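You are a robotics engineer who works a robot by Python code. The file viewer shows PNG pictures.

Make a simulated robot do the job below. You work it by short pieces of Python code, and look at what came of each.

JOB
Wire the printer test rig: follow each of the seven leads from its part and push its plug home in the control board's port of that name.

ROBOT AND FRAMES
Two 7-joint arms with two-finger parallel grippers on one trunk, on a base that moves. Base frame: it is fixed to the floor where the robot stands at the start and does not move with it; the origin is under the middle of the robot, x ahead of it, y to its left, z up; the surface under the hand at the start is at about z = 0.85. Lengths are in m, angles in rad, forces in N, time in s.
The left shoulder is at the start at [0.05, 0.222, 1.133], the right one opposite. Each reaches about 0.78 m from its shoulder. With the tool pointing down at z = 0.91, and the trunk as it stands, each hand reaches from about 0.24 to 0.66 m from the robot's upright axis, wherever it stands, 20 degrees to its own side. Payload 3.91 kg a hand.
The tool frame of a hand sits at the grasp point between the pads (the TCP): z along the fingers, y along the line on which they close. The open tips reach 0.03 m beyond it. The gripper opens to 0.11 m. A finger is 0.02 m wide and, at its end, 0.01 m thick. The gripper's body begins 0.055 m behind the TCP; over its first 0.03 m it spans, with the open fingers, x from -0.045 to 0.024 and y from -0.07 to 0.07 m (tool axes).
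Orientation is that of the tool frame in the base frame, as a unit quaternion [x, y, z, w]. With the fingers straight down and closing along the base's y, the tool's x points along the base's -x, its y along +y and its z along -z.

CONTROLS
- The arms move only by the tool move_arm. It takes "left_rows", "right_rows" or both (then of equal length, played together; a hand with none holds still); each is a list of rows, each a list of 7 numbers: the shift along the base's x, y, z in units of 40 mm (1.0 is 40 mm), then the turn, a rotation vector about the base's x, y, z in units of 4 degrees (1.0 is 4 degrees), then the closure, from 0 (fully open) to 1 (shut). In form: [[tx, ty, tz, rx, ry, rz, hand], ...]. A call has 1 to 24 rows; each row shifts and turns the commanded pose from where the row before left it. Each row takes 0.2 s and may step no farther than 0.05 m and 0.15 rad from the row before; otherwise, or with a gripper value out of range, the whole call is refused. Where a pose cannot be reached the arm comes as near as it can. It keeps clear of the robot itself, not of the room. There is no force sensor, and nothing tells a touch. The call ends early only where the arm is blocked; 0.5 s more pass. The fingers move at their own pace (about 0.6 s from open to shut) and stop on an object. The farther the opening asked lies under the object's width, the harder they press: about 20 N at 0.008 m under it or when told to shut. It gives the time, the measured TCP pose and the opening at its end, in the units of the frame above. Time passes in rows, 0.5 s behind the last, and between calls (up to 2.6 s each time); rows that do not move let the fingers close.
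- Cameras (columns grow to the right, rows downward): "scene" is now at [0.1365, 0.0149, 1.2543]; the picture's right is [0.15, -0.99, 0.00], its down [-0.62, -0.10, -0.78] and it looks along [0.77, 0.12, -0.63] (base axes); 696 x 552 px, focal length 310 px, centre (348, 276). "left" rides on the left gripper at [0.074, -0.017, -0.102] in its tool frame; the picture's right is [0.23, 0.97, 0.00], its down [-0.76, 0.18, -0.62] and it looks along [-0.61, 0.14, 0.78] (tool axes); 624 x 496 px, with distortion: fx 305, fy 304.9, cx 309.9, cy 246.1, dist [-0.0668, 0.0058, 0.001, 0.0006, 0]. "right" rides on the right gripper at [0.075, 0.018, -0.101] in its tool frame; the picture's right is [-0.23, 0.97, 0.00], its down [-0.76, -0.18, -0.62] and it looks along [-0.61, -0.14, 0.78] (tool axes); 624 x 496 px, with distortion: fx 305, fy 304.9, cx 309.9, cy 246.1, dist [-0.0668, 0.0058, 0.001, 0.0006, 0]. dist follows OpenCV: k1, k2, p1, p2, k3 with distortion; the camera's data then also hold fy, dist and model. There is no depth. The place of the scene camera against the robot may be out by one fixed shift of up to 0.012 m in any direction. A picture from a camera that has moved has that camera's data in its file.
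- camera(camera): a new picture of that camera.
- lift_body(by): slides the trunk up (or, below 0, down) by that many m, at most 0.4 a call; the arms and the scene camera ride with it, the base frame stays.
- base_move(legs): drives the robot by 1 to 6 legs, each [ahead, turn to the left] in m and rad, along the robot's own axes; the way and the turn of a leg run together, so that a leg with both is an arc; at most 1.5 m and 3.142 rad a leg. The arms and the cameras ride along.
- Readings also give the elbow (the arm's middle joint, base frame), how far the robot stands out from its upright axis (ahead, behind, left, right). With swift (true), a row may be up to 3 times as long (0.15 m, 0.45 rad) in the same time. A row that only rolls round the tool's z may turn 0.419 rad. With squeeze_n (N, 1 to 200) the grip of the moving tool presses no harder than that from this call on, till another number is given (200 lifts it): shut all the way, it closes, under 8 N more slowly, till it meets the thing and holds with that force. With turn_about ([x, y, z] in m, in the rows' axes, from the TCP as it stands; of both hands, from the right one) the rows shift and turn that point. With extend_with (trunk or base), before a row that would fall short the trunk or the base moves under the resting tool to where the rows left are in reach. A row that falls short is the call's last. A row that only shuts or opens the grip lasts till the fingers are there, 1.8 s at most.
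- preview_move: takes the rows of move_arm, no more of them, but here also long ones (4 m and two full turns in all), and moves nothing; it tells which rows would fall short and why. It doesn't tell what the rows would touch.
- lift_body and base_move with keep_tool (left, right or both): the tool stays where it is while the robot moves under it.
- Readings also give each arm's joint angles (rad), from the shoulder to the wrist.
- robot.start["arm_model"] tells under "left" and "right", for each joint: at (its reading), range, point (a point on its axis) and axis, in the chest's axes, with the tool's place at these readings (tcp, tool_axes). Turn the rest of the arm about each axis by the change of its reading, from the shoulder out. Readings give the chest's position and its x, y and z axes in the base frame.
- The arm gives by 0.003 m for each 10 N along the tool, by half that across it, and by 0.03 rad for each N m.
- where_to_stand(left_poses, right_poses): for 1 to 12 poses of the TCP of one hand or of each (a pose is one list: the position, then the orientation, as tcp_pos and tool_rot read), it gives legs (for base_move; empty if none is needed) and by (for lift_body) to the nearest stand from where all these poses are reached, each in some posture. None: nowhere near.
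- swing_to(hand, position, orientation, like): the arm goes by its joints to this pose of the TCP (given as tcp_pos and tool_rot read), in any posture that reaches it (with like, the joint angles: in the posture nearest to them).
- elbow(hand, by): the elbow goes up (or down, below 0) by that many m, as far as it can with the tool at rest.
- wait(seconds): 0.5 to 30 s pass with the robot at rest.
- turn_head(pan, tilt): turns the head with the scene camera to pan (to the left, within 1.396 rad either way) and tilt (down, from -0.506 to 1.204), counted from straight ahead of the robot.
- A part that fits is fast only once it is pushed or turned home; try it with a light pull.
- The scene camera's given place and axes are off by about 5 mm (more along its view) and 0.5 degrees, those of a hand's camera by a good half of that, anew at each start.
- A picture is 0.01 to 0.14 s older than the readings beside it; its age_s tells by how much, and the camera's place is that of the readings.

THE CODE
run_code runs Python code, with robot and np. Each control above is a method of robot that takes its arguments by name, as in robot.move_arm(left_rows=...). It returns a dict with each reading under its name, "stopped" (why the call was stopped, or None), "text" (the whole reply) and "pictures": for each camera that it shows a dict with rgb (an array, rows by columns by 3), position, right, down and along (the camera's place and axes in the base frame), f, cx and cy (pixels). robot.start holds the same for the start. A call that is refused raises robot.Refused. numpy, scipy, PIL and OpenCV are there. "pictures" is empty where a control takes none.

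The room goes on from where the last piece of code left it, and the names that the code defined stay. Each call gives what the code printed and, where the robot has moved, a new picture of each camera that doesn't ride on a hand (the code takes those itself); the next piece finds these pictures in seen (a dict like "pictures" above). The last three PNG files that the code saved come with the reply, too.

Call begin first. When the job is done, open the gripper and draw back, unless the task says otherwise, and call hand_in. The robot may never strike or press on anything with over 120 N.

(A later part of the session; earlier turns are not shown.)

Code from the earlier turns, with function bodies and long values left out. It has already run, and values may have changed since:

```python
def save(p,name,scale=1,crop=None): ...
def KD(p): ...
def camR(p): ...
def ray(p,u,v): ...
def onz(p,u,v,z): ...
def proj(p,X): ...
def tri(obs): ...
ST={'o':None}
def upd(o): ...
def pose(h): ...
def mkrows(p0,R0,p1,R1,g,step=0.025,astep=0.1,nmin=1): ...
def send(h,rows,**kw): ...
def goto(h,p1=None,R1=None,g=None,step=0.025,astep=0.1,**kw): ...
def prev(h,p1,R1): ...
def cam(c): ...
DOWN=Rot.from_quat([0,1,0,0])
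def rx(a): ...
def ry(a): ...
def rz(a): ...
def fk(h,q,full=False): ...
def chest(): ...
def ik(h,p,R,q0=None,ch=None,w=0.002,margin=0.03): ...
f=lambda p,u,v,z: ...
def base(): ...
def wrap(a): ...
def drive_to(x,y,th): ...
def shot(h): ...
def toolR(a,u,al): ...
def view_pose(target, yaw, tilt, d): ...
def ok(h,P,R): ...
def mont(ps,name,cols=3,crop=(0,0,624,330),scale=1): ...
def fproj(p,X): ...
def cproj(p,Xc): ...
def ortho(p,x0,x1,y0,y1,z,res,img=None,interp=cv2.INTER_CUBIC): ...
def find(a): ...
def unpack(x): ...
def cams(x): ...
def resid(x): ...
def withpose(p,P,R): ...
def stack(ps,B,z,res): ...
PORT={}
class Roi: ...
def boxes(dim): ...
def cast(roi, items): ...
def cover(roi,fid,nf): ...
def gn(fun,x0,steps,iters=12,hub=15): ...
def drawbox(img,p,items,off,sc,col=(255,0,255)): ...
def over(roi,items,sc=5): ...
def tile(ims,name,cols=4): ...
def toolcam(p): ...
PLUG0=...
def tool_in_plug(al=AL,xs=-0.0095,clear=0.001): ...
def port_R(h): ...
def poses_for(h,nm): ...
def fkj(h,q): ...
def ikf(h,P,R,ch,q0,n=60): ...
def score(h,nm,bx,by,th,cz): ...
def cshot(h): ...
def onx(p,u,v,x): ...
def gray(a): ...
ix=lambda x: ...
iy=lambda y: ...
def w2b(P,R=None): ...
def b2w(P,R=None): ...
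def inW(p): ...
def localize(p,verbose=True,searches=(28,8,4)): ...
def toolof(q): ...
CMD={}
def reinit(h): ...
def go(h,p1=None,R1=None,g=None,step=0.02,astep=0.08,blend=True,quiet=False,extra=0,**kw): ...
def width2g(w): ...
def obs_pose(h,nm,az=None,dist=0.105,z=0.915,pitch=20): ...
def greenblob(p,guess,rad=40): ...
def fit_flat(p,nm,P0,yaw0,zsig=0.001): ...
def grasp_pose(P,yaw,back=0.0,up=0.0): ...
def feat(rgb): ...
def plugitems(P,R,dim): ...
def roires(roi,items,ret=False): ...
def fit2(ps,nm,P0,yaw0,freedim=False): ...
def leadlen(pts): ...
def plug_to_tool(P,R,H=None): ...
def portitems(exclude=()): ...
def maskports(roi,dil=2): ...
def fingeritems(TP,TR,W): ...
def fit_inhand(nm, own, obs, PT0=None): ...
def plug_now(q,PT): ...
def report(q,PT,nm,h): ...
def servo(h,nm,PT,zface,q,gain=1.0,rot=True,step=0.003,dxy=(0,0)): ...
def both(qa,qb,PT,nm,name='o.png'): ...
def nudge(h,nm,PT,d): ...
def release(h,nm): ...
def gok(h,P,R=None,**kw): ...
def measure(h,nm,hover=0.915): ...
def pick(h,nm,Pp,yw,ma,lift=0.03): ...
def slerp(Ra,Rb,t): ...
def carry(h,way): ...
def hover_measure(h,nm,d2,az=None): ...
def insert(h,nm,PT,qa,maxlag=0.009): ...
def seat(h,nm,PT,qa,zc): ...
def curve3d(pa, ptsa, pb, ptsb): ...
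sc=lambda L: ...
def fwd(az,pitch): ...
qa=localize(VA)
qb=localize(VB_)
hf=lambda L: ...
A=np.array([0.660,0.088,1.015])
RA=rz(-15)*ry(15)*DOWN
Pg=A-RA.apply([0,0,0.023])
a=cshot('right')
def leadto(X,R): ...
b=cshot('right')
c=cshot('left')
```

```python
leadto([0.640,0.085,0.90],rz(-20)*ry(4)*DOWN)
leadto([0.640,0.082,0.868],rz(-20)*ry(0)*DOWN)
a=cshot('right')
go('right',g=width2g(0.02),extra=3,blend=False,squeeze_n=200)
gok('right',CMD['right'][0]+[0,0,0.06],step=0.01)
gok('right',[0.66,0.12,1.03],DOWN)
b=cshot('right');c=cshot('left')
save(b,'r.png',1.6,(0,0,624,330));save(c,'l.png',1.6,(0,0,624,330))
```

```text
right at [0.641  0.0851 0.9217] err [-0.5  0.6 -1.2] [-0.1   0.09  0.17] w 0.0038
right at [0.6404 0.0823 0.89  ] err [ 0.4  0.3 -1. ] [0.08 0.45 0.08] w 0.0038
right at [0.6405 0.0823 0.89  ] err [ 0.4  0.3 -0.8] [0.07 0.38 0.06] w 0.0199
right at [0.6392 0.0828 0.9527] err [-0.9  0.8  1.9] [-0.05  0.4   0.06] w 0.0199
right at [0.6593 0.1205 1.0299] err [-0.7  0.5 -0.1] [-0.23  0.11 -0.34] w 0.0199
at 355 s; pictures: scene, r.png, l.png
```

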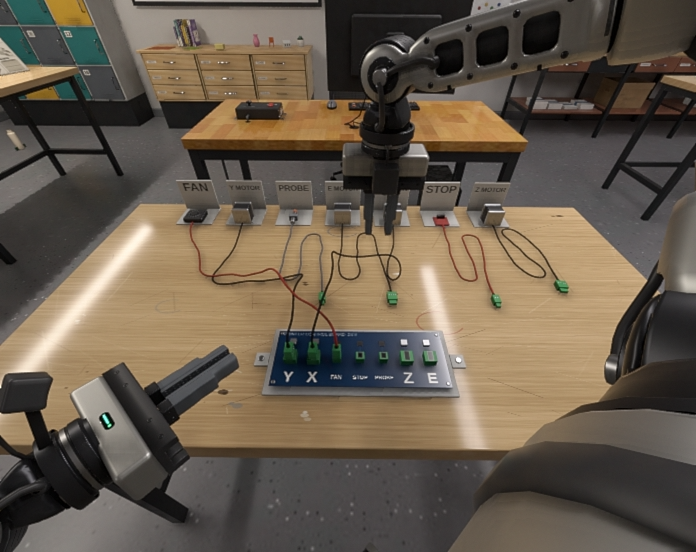

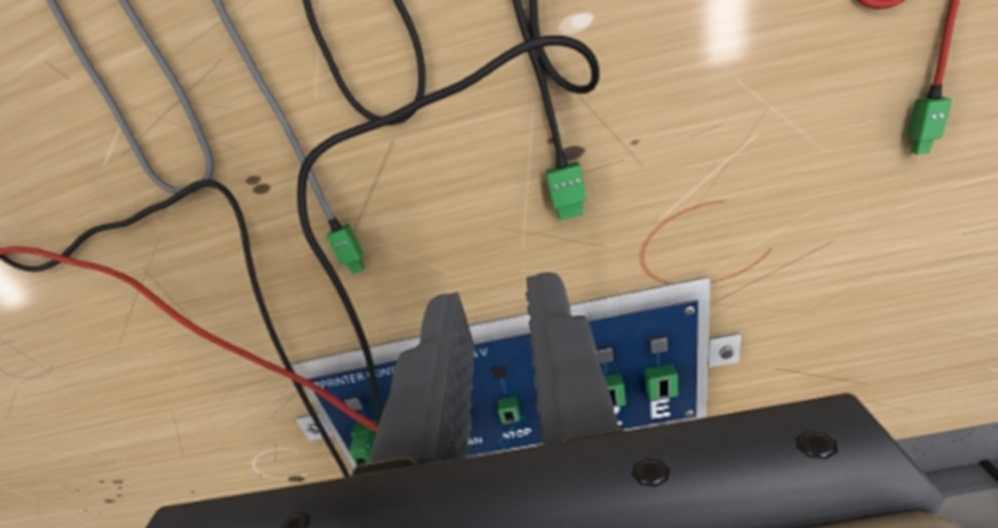

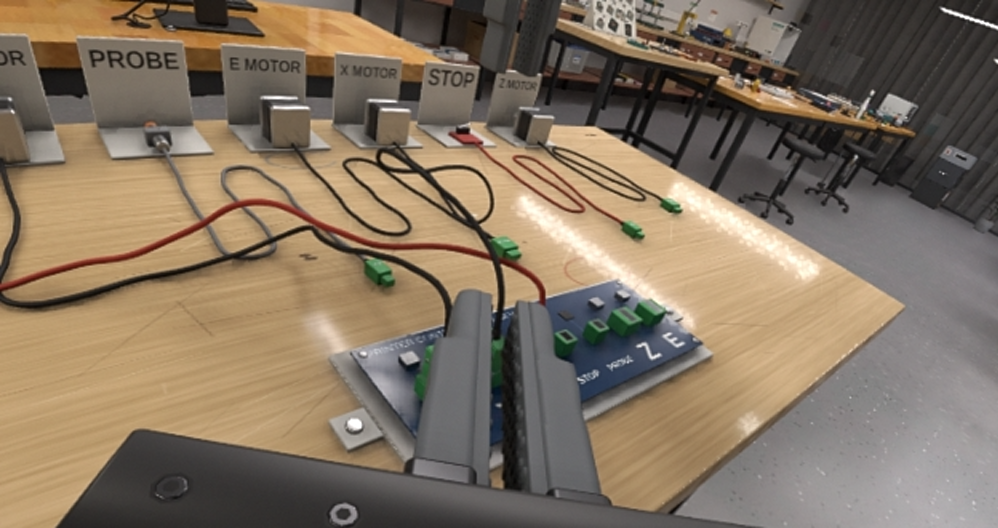

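```python
f16=lambda L:[(u/1.6,v/1.6) for u,v in L]
print('rise');curve3d(b,f16([(375,400),(362,335),(335,280),(305,225),(302,185),(320,150)]),c,f16([(498,335),(499,275),(485,238),(455,205),(420,172),(400,150),(385,149)]))
print('across');curve3d(b,f16([(320,150),(370,125),(440,93),(500,62),(550,40),(590,55)]),c,f16([(390,148),(378,157),(392,168),(430,170),(465,167),(487,185),(493,205),(480,222)]))
```

```text
rise
(234, 250) (array([0.727, 0.037, 0.94 ]), np.float64(1.2))
(226, 209) (array([0.691, 0.045, 0.936]), np.float64(1.2))
(209, 175) (array([0.66 , 0.046, 0.94 ]), np.float64(0.1))
(191, 141) (array([0.634, 0.043, 0.936]), np.float64(0.0))
(189, 116) (array([0.621, 0.049, 0.932]), np.float64(6.0))
(200, 94) (array([0.61 , 0.058, 0.927]), np.float64(0.4))
across
(200, 94) (array([0.61 , 0.057, 0.925]), np.float64(0.1))
(231, 78) (array([0.608, 0.077, 0.91 ]), np.float64(0.7))
(275, 58) (array([0.604, 0.108, 0.905]), np.float64(0.7))
(312, 39) (array([0.6  , 0.135, 0.904]), np.float64(1.3))
(344, 25) (array([0.597, 0.157, 0.901]), np.float64(1.0))
(369, 34) (array([0.609, 0.178, 0.854]), np.float64(0.4))
at 355 s; pictures: none, as the robot has not moved
```

```python
gok('right',[0.70,0.33,1.0],DOWN,g=width2g(0.04))
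print(ST['o']['right_joint angles'],ST['o']['right_elbow'])
PLUG0['STOP']=(0.684,0.351,-3)
ma,mb,Pp,yw=measure('right','STOP')
```

```text
right at [0.698  0.3309 0.9993] err [-2.   0.9 -0.7] [0.   0.   0.34] w 0.0396
[-0.717, 1.075, 1.077, 2.039, -1.789, 1.986, 0.73] [0.9112, 0.4924, 1.0798]
right at [0.6962 0.3503 0.9548] err [ 0.2 -0.7 -0.2] [-0.01 -0.23  0.02] w 0.0396
right at [0.6952 0.349  0.9131] err [-0.8 -2.  -1.9] [0.   0.04 0.13] w 0.0396
 fit STOP [681.4 352.8 856.2] yaw -1.7 rms 4.8
right at [0.6504 0.353  0.9129] err [ 0.7 -0.8 -0. ] [ 0.17 -0.27 -0.19] w 0.0396
 fit2 STOP [681.5 352.9 855.9] yaw -1.8 rms 4.3 []
[-0.831, 1.716, 0.297, 1.213, -1.061, 1.637, 0.353]
at 362 s; pictures: scene, o.png, l.png
```

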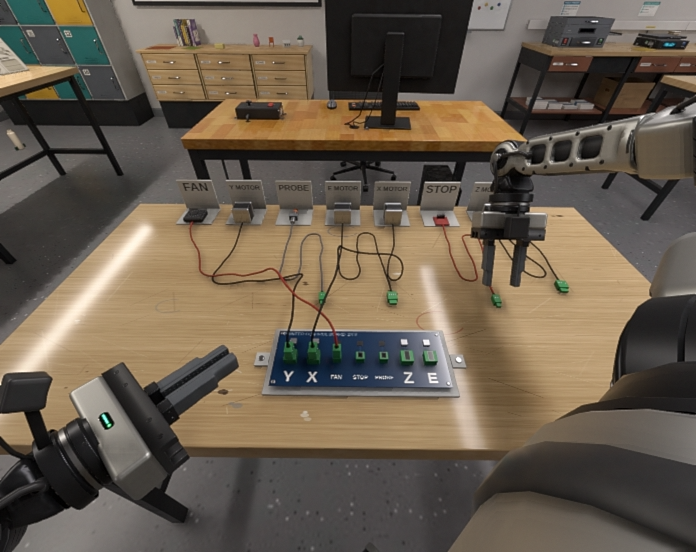

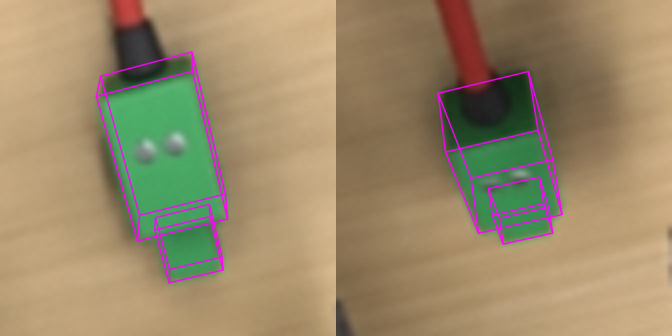

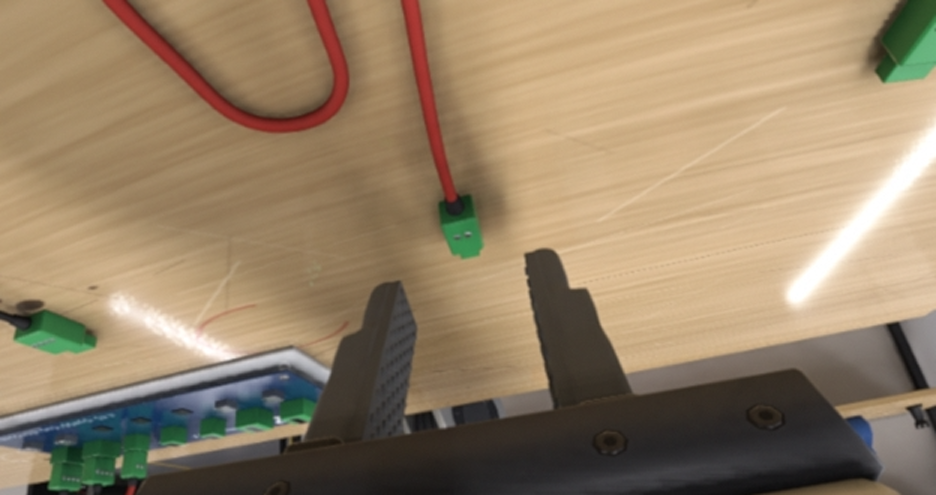

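```python
d2=pick('right','STOP',Pp,yw,ma,lift=0.025)
Rg=rz(yw);Ri=port_R('right')
carry('right',[([0.735,0.28,0.90],slerp(Rg,Ri,0.35))])
print(ST['o']['right_joint angles'],ST['o']['right_elbow'])
print(ok('right',*plug_to_tool(PORT['STOP']+[-0.02,0.06,0.028],Ri)))
```

```text
right at [0.6556 0.3542 0.8894] err [0.5 0.5 1. ] [ 0.18  0.2  -0.02] w 0.0305
 fit2 STOP [682.  352.7 854.4] yaw -1.9 rms 4.4 []
right at [0.655  0.3533 0.8827] err [-0.3 -0.4  1. ] [ 0.07  0.31 -0.05] w 0.0305
right at [0.6549 0.3537 0.8828] err [-0.4  0.1  1. ] [ 0.06  0.26 -0.04] w 0.0119
right at [0.6561 0.3555 0.9063] err [ 0.8  1.9 -0.5] [ 0.13 -0.1   0.1 ] w 0.0119
right at [0.7202 0.2858 0.9343] err [-0.8  0.9  0.2] [-0.32  0.04 -0.16] w 0.0119
[-0.688, 1.005, 0.86, 1.96, -1.618, 1.784, 0.227] [0.9245, 0.4898, 1.0555]
True
at 370 s; pictures: scene, m.png
```

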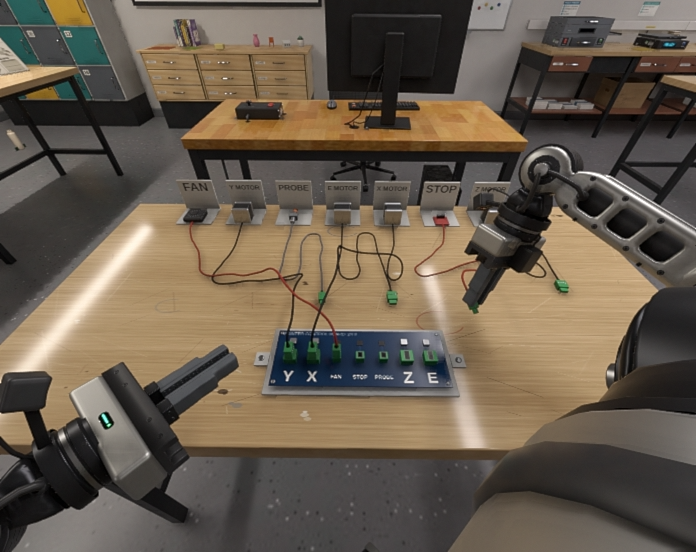

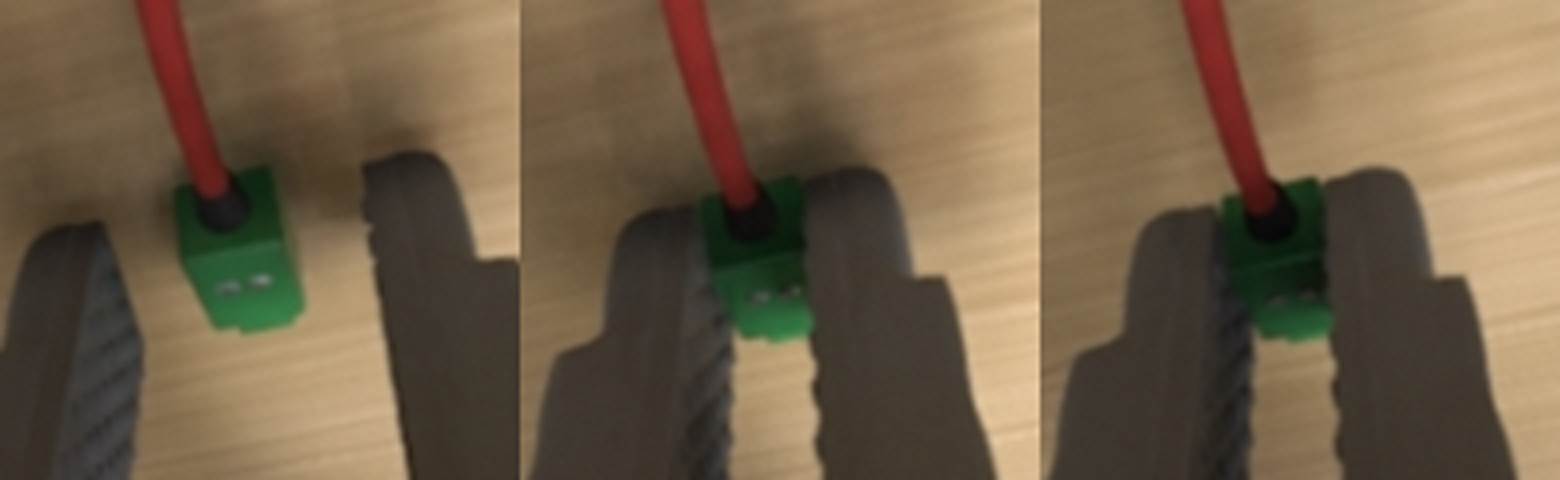

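```python
carry('right',[([0.775,0.21,0.905],slerp(Rg,Ri,0.75)),(PORT['STOP']+[-0.008,0.04,0.026],Ri)])
print(ST['o']['right_joint angles'],ST['o']['right_elbow'])
gok('left',[0.90,-0.04,0.94],fwd(128,18))
qa,qb,PT=hover_measure('right','STOP',d2,az=128)
```

```text
right at [0.774  0.2293 0.9363] err [ 1.4  1.7 -1.4] [-0.45 -0.11  0.12] w 0.012
right at [0.7994 0.159  0.9275] err [-1.   0.2 -0.7] [-0.31  0.1  -0.16] w 0.012
[-0.623, 0.394, 0.754, 2.265, -1.529, 1.377, -1.047] [1.0562, 0.4301, 0.951]
left at [ 0.9007 -0.0397  0.9395] err [ 0.7  0.3 -0.5] [-0.22 -0.09 -0.08] w 0.0063
right at [0.8086 0.1187 0.9177] err [ 0.2 -0.1 -0.5] [-0.13 -0.15  0.07] w 0.012
left at [0.8733 0.01   0.9155] err [0.4 0.2 0.5] [ 0.11  0.09 -0.06] w 0.0063
 loc right n 24 px 0.08 d mm [ 0.1  1.5 -0.9] deg [-0.01 -0.17 -0.19]
 loc left n 31 px 0.06 d mm [-0.7  0.1  0.1] deg [ 0.13 -0.08 -0.01]
 in hand: mm [-0.72  0.05  1.1 ] deg [-0.07  0.13 -0.52] rms 3.7
 face-port mm [ 0.42  1.47 16.8 ] tip [0.51 1.43 8.8 ] tilt [-0.28 -0.63 -0.16]
at 380 s; pictures: scene, m.png, o.png
```

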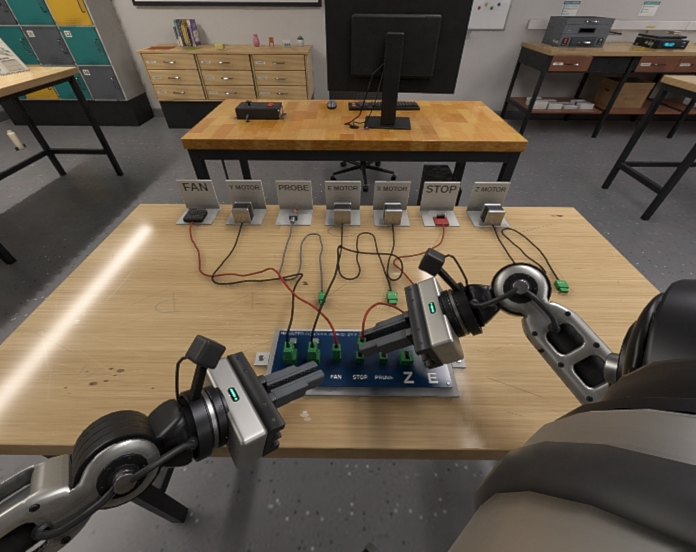

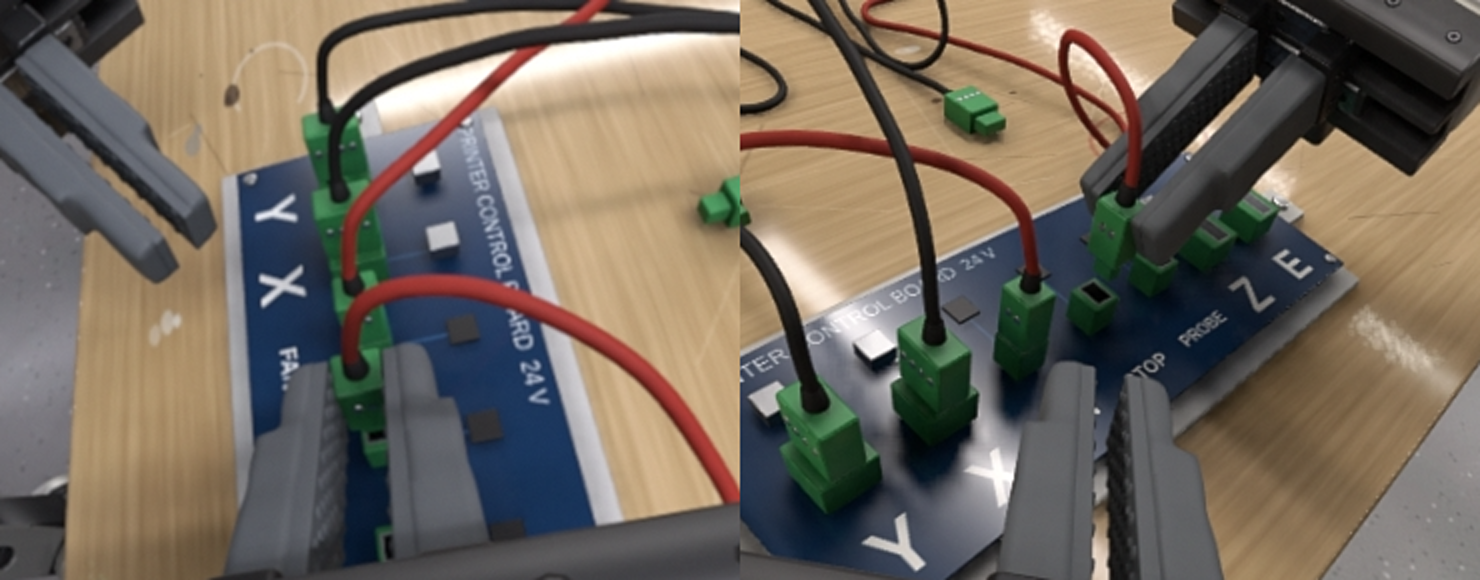

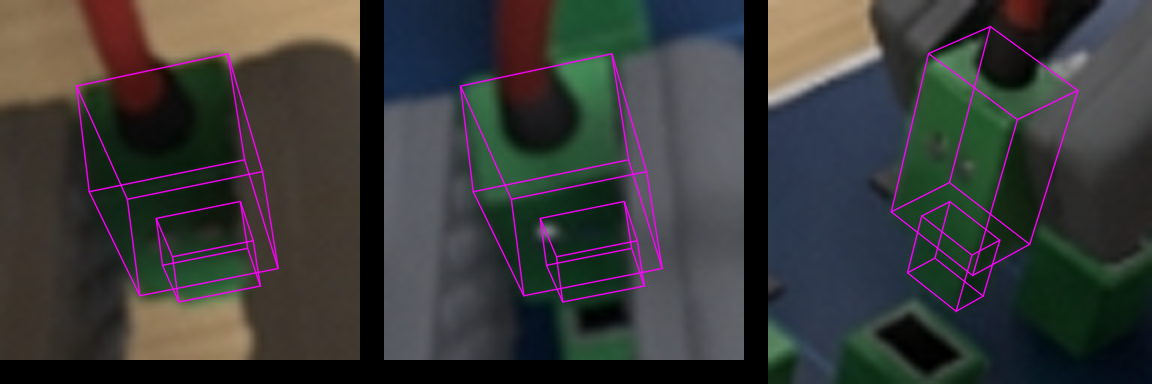

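```python
print(ST['o']['right_elbow'])
qa,zc=insert('right','STOP',PT,qa)
```

```text
[1.0488, 0.4196, 0.9362]
 face-port mm [-0.34 -0.44 12.19] tip [-0.33 -0.41  4.19] tilt [ 0.18 -0.11 -0.13]
 face-port mm [-0.16  0.27 10.87] tip [-0.21  0.29  2.87] tilt [0.16 0.41 0.37]
push
 face-port mm [0.32 0.34 8.94] tip [0.25 0.35 0.94] tilt [0.1  0.51 0.25]
 face-port mm [0.24 0.16 7.31] tip [ 0.15  0.17 -0.69] tilt [0.06 0.62 0.18]
 face-port mm [0.18 0.18 6.51] tip [ 0.1   0.17 -1.49] tilt [-0.09  0.58  0.3 ]
 face-port mm [0.2  0.23 5.74] tip [ 0.11  0.19 -2.26] tilt [-0.25  0.63  0.31]
 face-port mm [0.18 0.22 4.64] tip [ 0.09  0.16 -3.36] tilt [-0.41  0.65  0.29]
 face-port mm [0.17 0.22 4.05] tip [ 0.08  0.15 -3.95] tilt [-0.53  0.71  0.29]
 face-port mm [0.09 0.17 0.8 ] tip [ 0.01  0.12 -7.2 ] tilt [-0.34  0.61  0.32]
 face-port mm [0.1  0.17 0.21] tip [ 0.01  0.08 -7.79] tilt [-0.61  0.66  0.33]
lag mm 5.340183887675195
 loc left n 30 px 0.07 d mm [-1.4 -1.   1.4] deg [ 0.09 -0.17 -0.11]
at 388 s; pictures: scene, o.png
```

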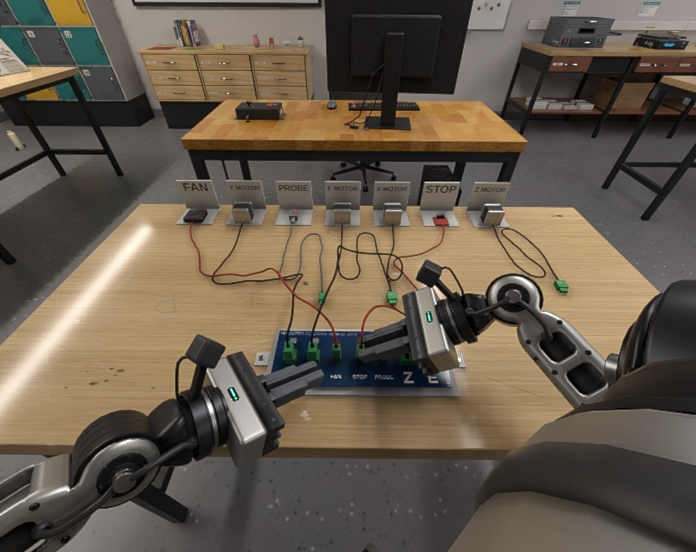

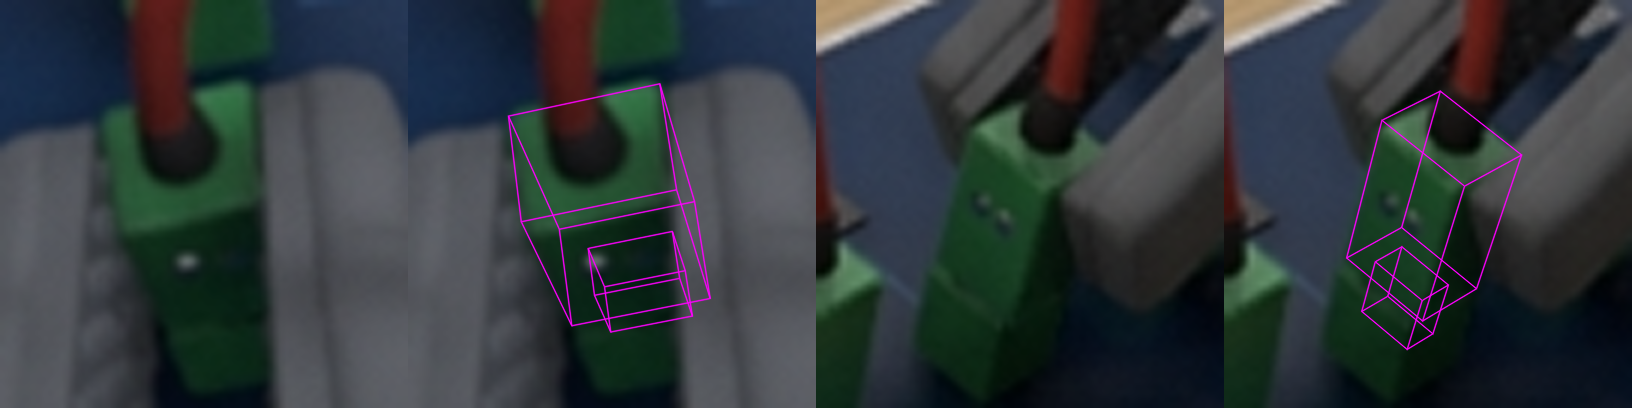

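```python
if seat('right','STOP',PT,qa,zc):
    release('right','STOP')
    b=cshot('left');save(b,'l.png',2.2,(60,0,560,290))
    o=upd(robot.elbow(hand='right',by=0.2));print(o['right_joint angles'],o['right_elbow']);reinit('right')
```

```text
face-port mm [0.06 0.18 0.15] tip [-0.02  0.06 -7.84] tilt [-0.86  0.58  0.38]
pull
 face-port mm [0.02 0.08 0.07] tip [-0.01  0.11 -7.93] tilt [0.24 0.23 0.34]
 face-port mm [0.04 0.11 0.08] tip [-0.01  0.11 -7.92] tilt [0.03 0.32 0.24]
seated True
right at [0.8077 0.1176 0.9005] err [-0.8  0.   0.5] [-0.14  0.15  0.08] w 0.025
right at [0.8091 0.1438 0.9171] err [0.5 0.8 1.2] [-0.14  0.15  0.08] w 0.025
right at [0.8393 0.1418 0.9578] err [ 0.7 -1.2  1.9] [-0.14  0.15  0.08] w 0.025
[-1.166, 0.761, 0.813, 2.475, -1.326, 0.789, -1.009] [1.0287, 0.5218, 1.0829]
at 396 s; pictures: scene, l.png
```

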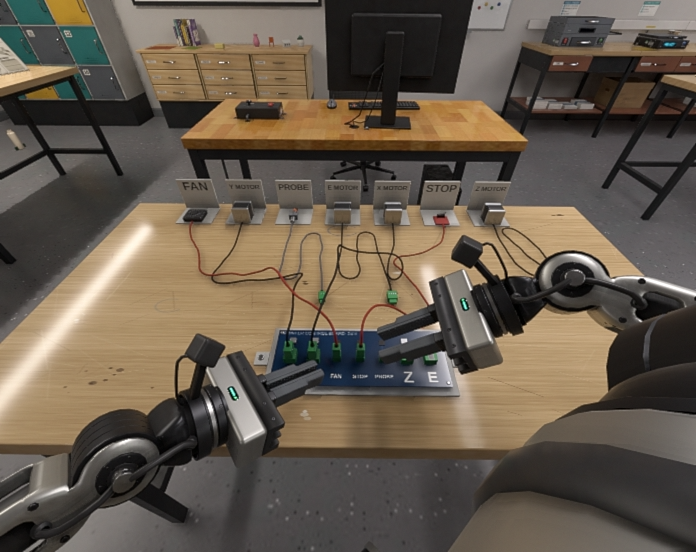

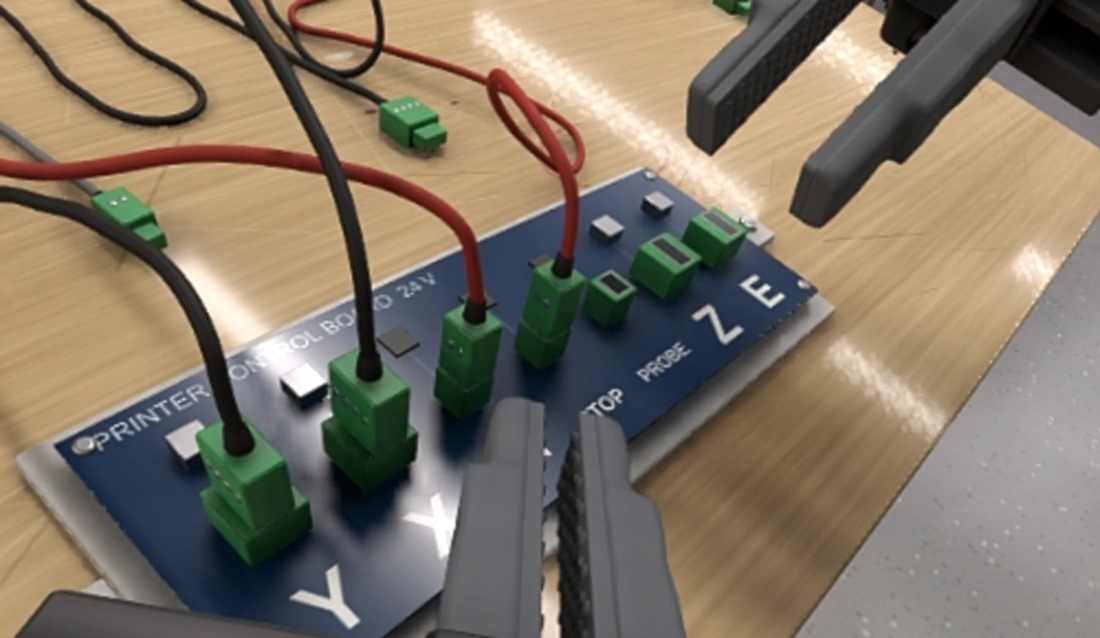

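```python
gok('right',[0.80,0.145,0.985])
gok('right',[0.74,0.12,1.02],slerp(CMD['right'][1],DOWN,0.4))
gok('right',[0.67,0.04,1.01],DOWN,g=width2g(0.024))
print(ST['o']['right_joint angles'],ST['o']['right_elbow'])
ma=cshot('right');qa=localize(ma);save(ma,'r.png',2,(0,0,624,330))
Pp,yw,i1=fit_flat(ma,'PROBE',[0.679,0.024,0],4,zsig=0.0001);tile([i1],'o.png')
```

```text
right at [0.8005 0.1435 0.985 ] err [ 0.5 -1.5  0. ] [ 0.11  0.03 -0.11] w 0.025
right at [0.739  0.1227 1.0194] err [-1.   2.7 -0.6] [ 0.14 -0.08  0.14] w 0.025
right at [0.6699 0.0396 1.0104] err [-0.1 -0.4  0.4] [0.23 0.   0.  ] w 0.0241
[-0.906, 2.255, 0.719, 1.731, -1.201, 1.23, 1.318] [0.7583, 0.2997, 1.2894]
 loc right n 16 px 0.19 d mm [ 0.3  1.1 -0.4] deg [ 0.14  0.03 -0.05]
 fit PROBE [680.2  22.1 856.2] yaw 4.7 rms 3.0
at 403 s; pictures: scene, r.png, o.png
```

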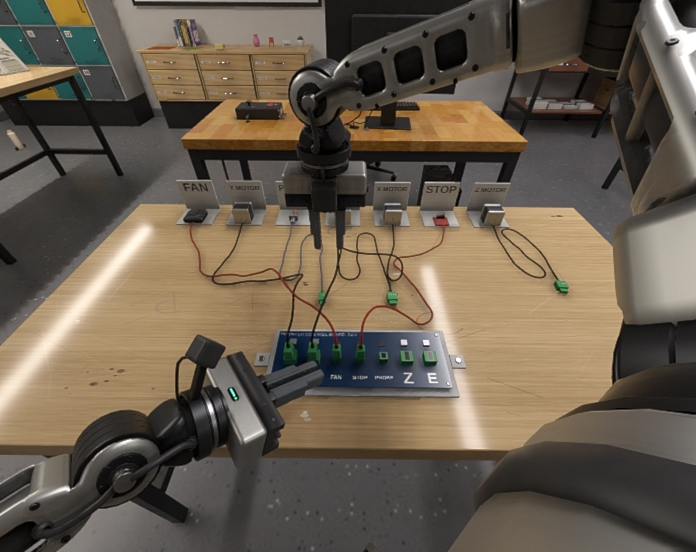

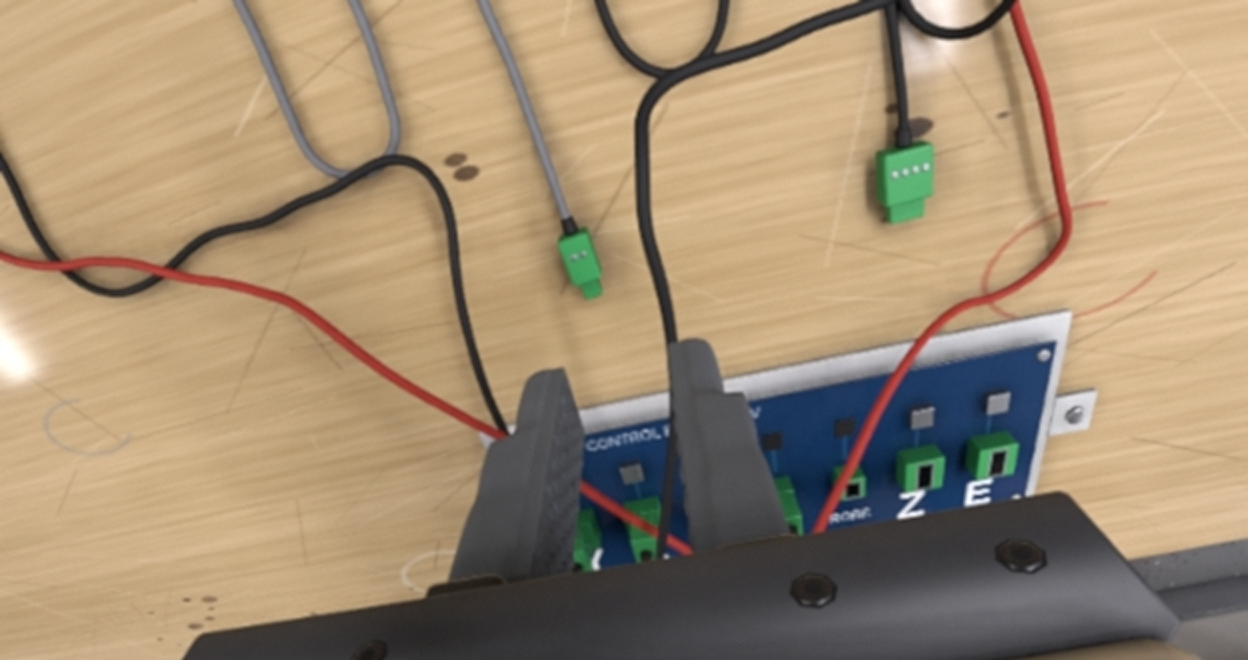

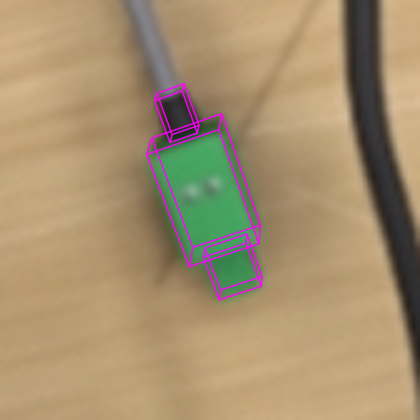

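```python
gok('left',[0.89,-0.07,0.95],fwd(150,8))
Pp=np.array([0.6798,0.0228,0.8562]);yw=4.5
P,R=grasp_pose(Pp,yw,up=0.11);gok('right',P+[0,-0.011,0],R,g=width2g(0.014))
P,R=grasp_pose(Pp,yw,up=0.03);gok('right',P+[0,-0.011,0],R,step=0.008)
a=cshot('right')
P,R=grasp_pose(Pp,yw,up=0.018);gok('right',P,R,step=0.005)
go('right',g=width2g(0.029),extra=2,blend=False)
mb=cshot('right');c=cshot('left')
mont([a,mb],'m.png',2,(100,0,520,330),1.8);save(c,'l.png',1.6,(0,0,624,330))
Pp2,yw2,ims=fit2([ma,mb],'PROBE',Pp,yw);print(ST['o']['right_joint angles'])
```

```text
left at [ 0.8894 -0.0705  0.9501] err [-0.6 -0.5  0.1] [-0.19  0.08  0.08] w 0.0063
right at [0.6542 0.0115 0.9933] err [0.7 1.8 0.9] [-0.06  1.48 -0.33] w 0.0141
   right hand would fall short: row 1 (row 1: joint 1, 2 at its end (1 is at the shoulder); short by 0.077 m and 0.035 rad; another posture of the arm reaches the last pose; with extend_with the robot looks for a place from which the rows are in reach)
Traceback (most recent call last):
  File "code72", line 5, in <module>
    P,R=grasp_pose(Pp,yw,up=0.03);gok('right',P+[0,-0.011,0],R,step=0.008)
                                  ~~~^^^^^^^^^^^^^^^^^^^^^^^^^^^^^^^^^^^^^
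  File "code45", line 4, in gok
    if not ok(h,P,R): raise RuntimeError('not in reach')
                      ^^^^^^^^^^^^^^^^^^^^^^^^^^^^^^^^^^
RuntimeError: not in reach
at 407 s; pictures: scene
```

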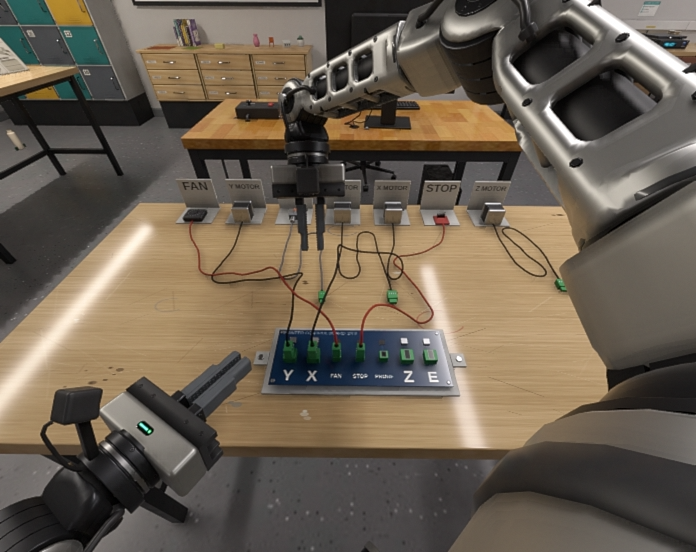

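```python
print(ST['o']['right_joint angles'])
gok('right',[0.68,0.10,1.04],DOWN)
gok('right',[0.70,0.33,1.10],ry(15)*DOWN)
print(ST['o']['right_joint angles'])
Pt=np.array([0.68,0.33,1.10]);Rt=ry(15)*DOWN
qs=ikf('right',Pt,Rt,chest(),[1.7,1.2,-1.7,1.8,-1.3,1.6,0.9]);print(qs)
o=upd(robot.swing_to(hand='right',position=list(map(float,Pt)),orientation=list(map(float,Rt.as_quat())),like=list(map(float,qs[0]))))
reinit('right');print(o['right_joint angles'],o['right_elbow'],pose('right')[0])
```

```text
[-1.178, 2.55, 0.62, 1.059, -0.511, 1.562, 0.719]
right at [0.6827 0.1004 1.0396] err [ 2.7  0.4 -0.4] [-0.34  1.38 -0.11] w 0.0141
right at [0.6999 0.3321 1.1007] err [-0.1  2.1  0.7] [-0.11  1.21  0.01] w 0.0141
[0.791, 2.374, -0.834, 2.162, -1.237, 1.162, 0.707]
(array([ 1.2581,  2.0573, -0.98  ,  2.0819, -1.4754,  1.5834,  0.7862]), np.float64(2.3551386880256624e-16), np.float64(0.4237574810175706), array([0.9378, 0.5197, 1.2219]))
[1.262, 2.056, -0.99, 2.079, -1.475, 1.58, 0.785] [0.9412, 0.5207, 1.2234] [0.6803 0.3293 1.0991]
at 413 s; pictures: scene
```

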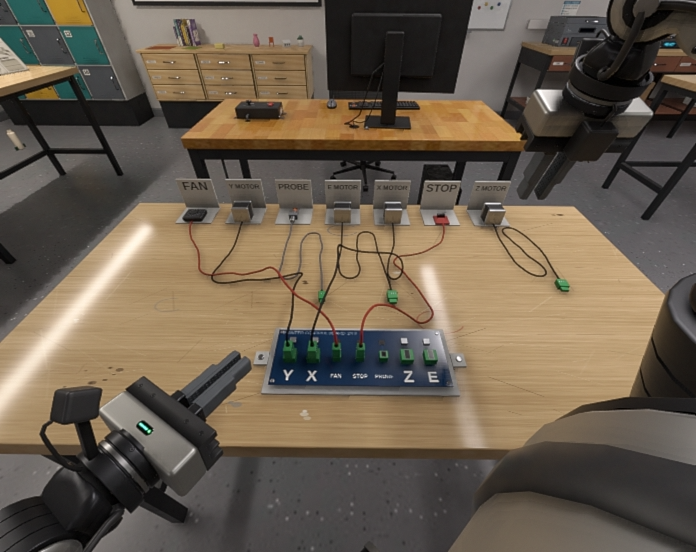

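```python
gok('right',[0.68,0.15,1.02],DOWN)
P,R=grasp_pose(Pp,yw,up=0.10);gok('right',P+[0,-0.011,0],R)
print(ST['o']['right_joint angles'])
P,R=grasp_pose(Pp,yw,up=0.03);gok('right',P+[0,-0.011,0],R,step=0.008)
a=cshot('right')
P,R=grasp_pose(Pp,yw,up=0.018);gok('right',P,R,step=0.005)
go('right',g=width2g(0.029),extra=2,blend=False)
mb=cshot('right');c=cshot('left')
mont([a,mb],'m.png',2,(100,0,520,330),1.8);save(c,'l.png',1.6,(0,0,624,330))
Pp2,yw2,ims=fit2([ma,mb],'PROBE',Pp,yw);print(ST['o']['right_joint angles'])
```

```text
right at [0.681  0.1526 1.0202] err [1.  2.6 0.2] [0.23 0.23 0.23] w 0.0141
right at [0.6534 0.0085 0.9853] err [-0.1 -1.2  2.9] [-0.06  0.28  0.26] w 0.0141
[1.419, 0.735, -1.379, 1.018, -1.26, 1.92, 0.981]
right at [0.6533 0.0088 0.9126] err [-0.2 -0.9  0.2] [0.02 0.28 0.4 ] w 0.0141
right at [0.6528 0.0194 0.9011] err [-0.7 -1.3  0.7] [-0.18  0.16 -0.14] w 0.0141
right at [0.6528 0.0189 0.9009] err [-0.5 -1.6  0.3] [-0.15  0.13 -0.11] w 0.0289
 fit2 PROBE [680.2  22.9 855.9] yaw 2.9 rms 3.8 []
[1.274, 0.721, -1.408, 0.951, -1.309, 1.782, 0.867]
at 422 s; pictures: scene, m.png, l.png
```

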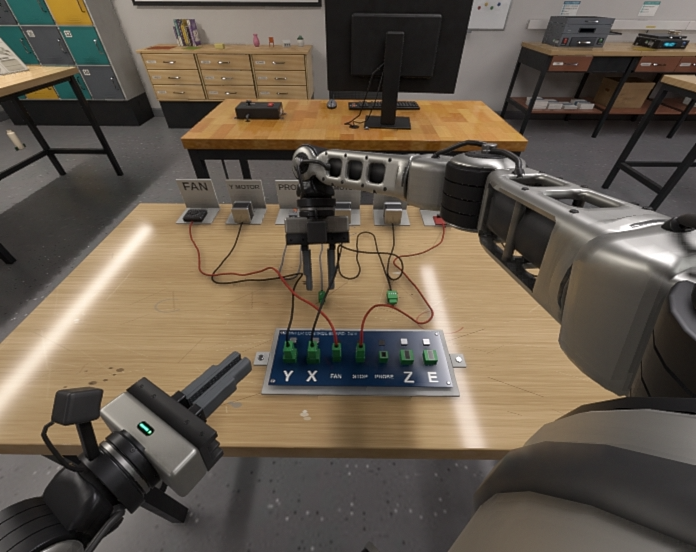

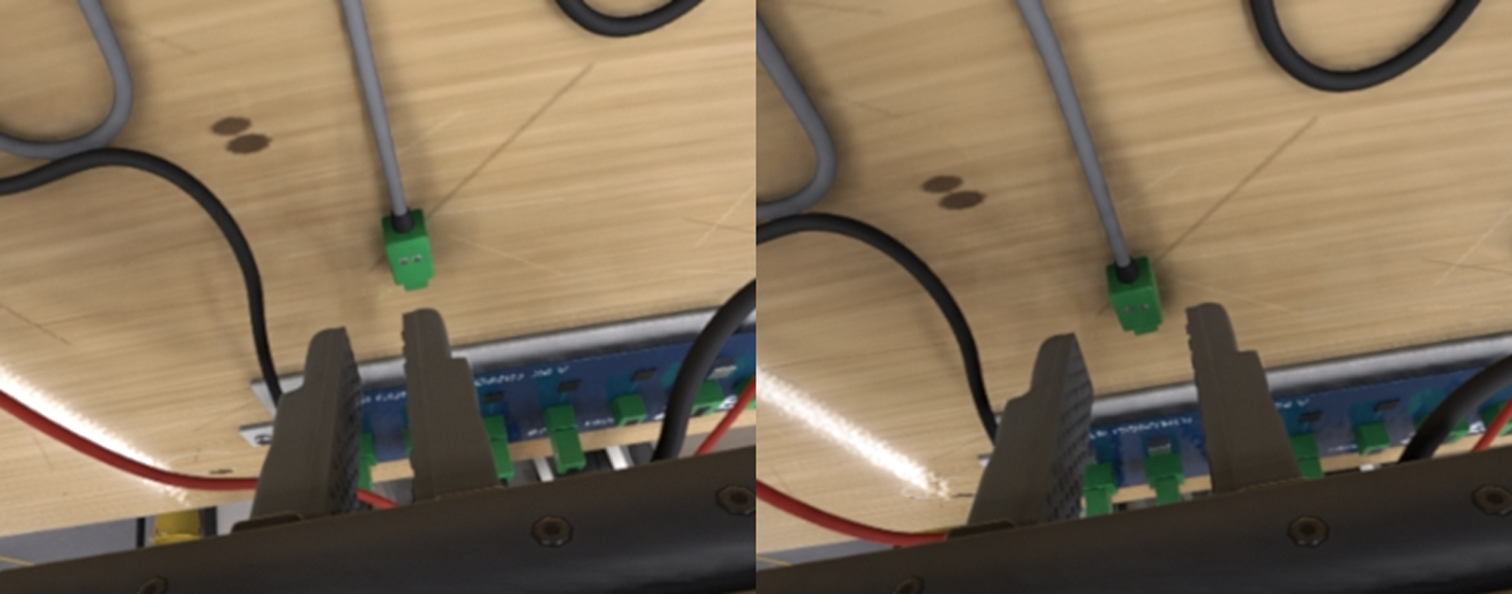

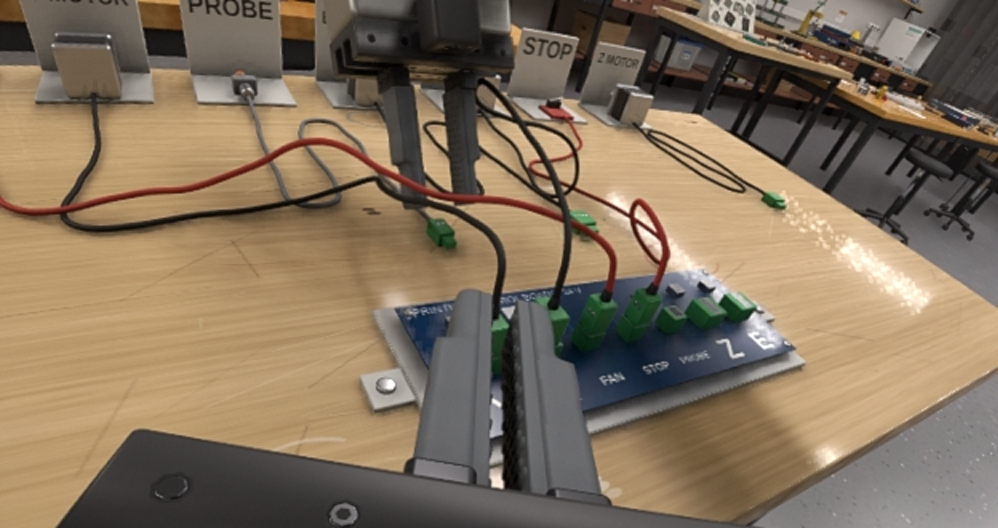

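```python
yw=3.8
d2=pick('right','PROBE',0.5*(Pp+Pp2),yw,ma,lift=0.025)
Rg=rz(yw);Ri=port_R('right')
carry('right',[([0.685,0.018,0.92],slerp(Rg,Ri,0.1)),([0.69,0.02,0.97],slerp(Rg,Ri,0.3))])
a=cshot('right');c=cshot('left');mont([a,c],'o.png',2,(0,0,624,330),1.4);print(ST['o']['right_joint angles'])
```

```text
right at [0.6537 0.0212 0.8892] err [0.  0.1 0.8] [-0.08  0.06  0.23] w 0.0309
 fit2 PROBE [679.9  22.9 857.1] yaw 2.0 rms 3.9 []
right at [0.6533 0.0214 0.8813] err [-0.3  0.3 -1.5] [-0.08  0.06  0.23] w 0.0309
right at [0.6534 0.0215 0.8811] err [-0.2  0.3 -1.4] [-0.13  0.05 -0.42] w 0.0122
right at [0.6541 0.0212 0.9073] err [ 0.5  0.  -0.2] [-0.13  0.05 -0.42] w 0.0122
right at [0.6623 0.0167 0.9486] err [ 0.2 -0.1 -0.7] [-0.   -0.15 -0.2 ] w 0.0122
right at [0.6747 0.0237 1.0049] err [0.3 1.5 1.2] [ 0.04 -0.06  0.08] w 0.0122
[1.375, 1.044, -1.265, 1.597, -1.388, 1.611, 0.768]
at 429 s; pictures: scene, m.png, o.png
```

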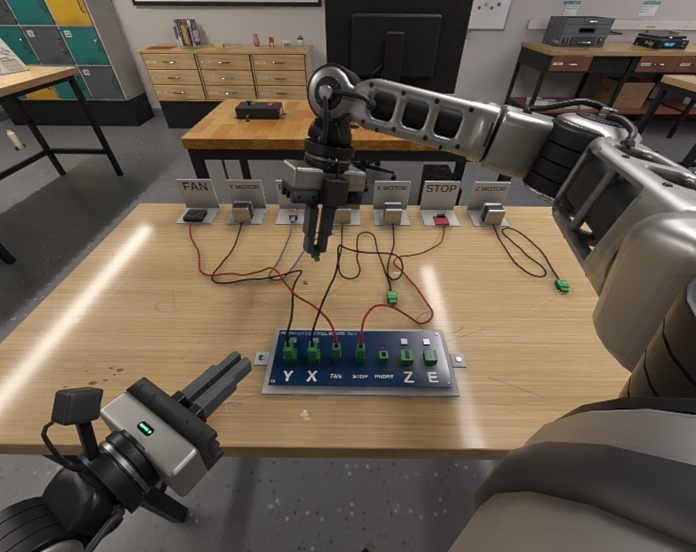

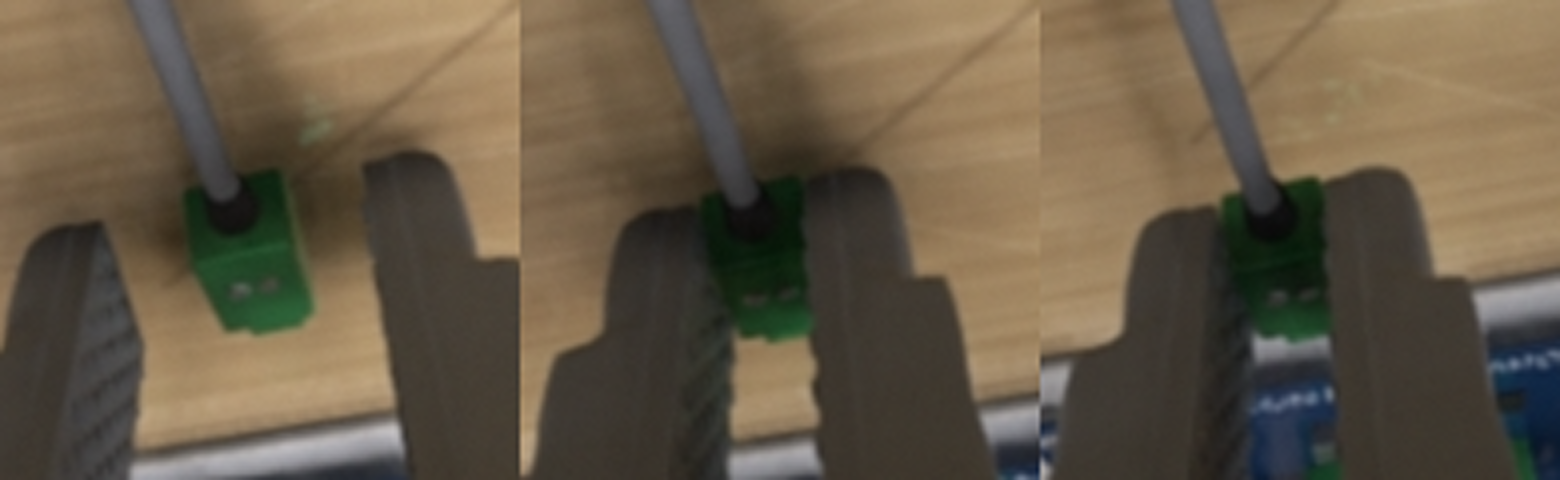

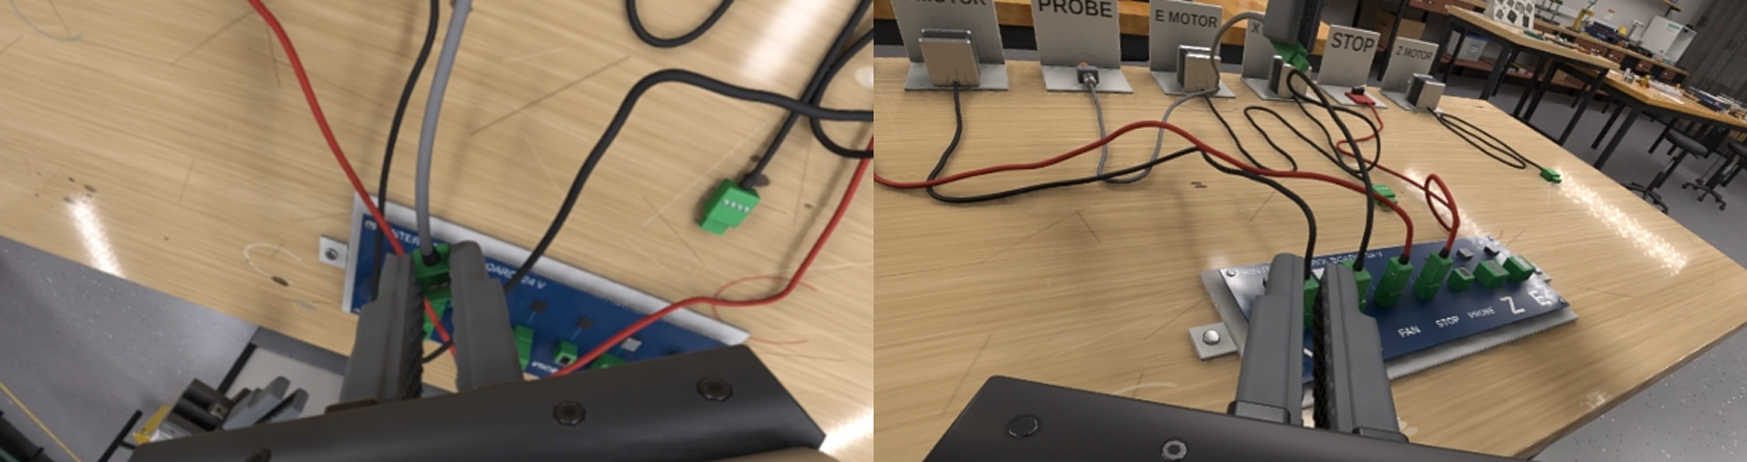

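```python
carry('right',[([0.75,0.09,0.965],slerp(Rg,Ri,0.65)),(PORT['PROBE']+[0.003,0.003,0.07],Ri)])
print(ST['o']['right_joint angles'],ST['o']['right_elbow'])
gok('left',[0.905,-0.02,0.94],fwd(128,18))
qa,qb,PT=hover_measure('right','PROBE',d2,az=130)
```

```text
right at [0.7454 0.1027 1.0001] err [-0.1 -0.7  0.7] [ 0.05 -0.18 -0.2 ] w 0.0121
right at [0.8114 0.1575 0.9729] err [-0.  -0.4  0.7] [ 0.23 -0.31 -0.22] w 0.0121
[1.489, 2.162, -1.967, 2.4, -0.845, 0.559, -1.3] [0.9767, 0.5318, 1.1738]
left at [ 0.905  -0.0219  0.9394] err [ 0.  -1.9 -0.6] [ 0.16  0.26 -0.23] w 0.0063
right at [0.8081 0.1541 0.9184] err [-0.3 -0.8  0.2] [ 0.05 -0.27 -0.15] w 0.0121
left at [0.8762 0.0479 0.9142] err [ 0.3 -0.3 -0.8] [ 0.07 -0.09 -0.2 ] w 0.0063
 loc right n 21 px 0.08 d mm [ 0.7 -0.   0.8] deg [ 0.08 -0.03 -0.11]
 loc left n 26 px 0.05 d mm [-0.6  0.3  1. ] deg [ 0.03 -0.1  -0.02]
 in hand: mm [-0.68 -0.    0.81] deg [-0.03  0.92 -0.77] rms 3.0
 face-port mm [ 0.47  0.51 16.09] tip [0.6  0.4  8.09] tilt [-0.79 -0.93 -0.24]
at 440 s; pictures: scene, m.png, o.png
```

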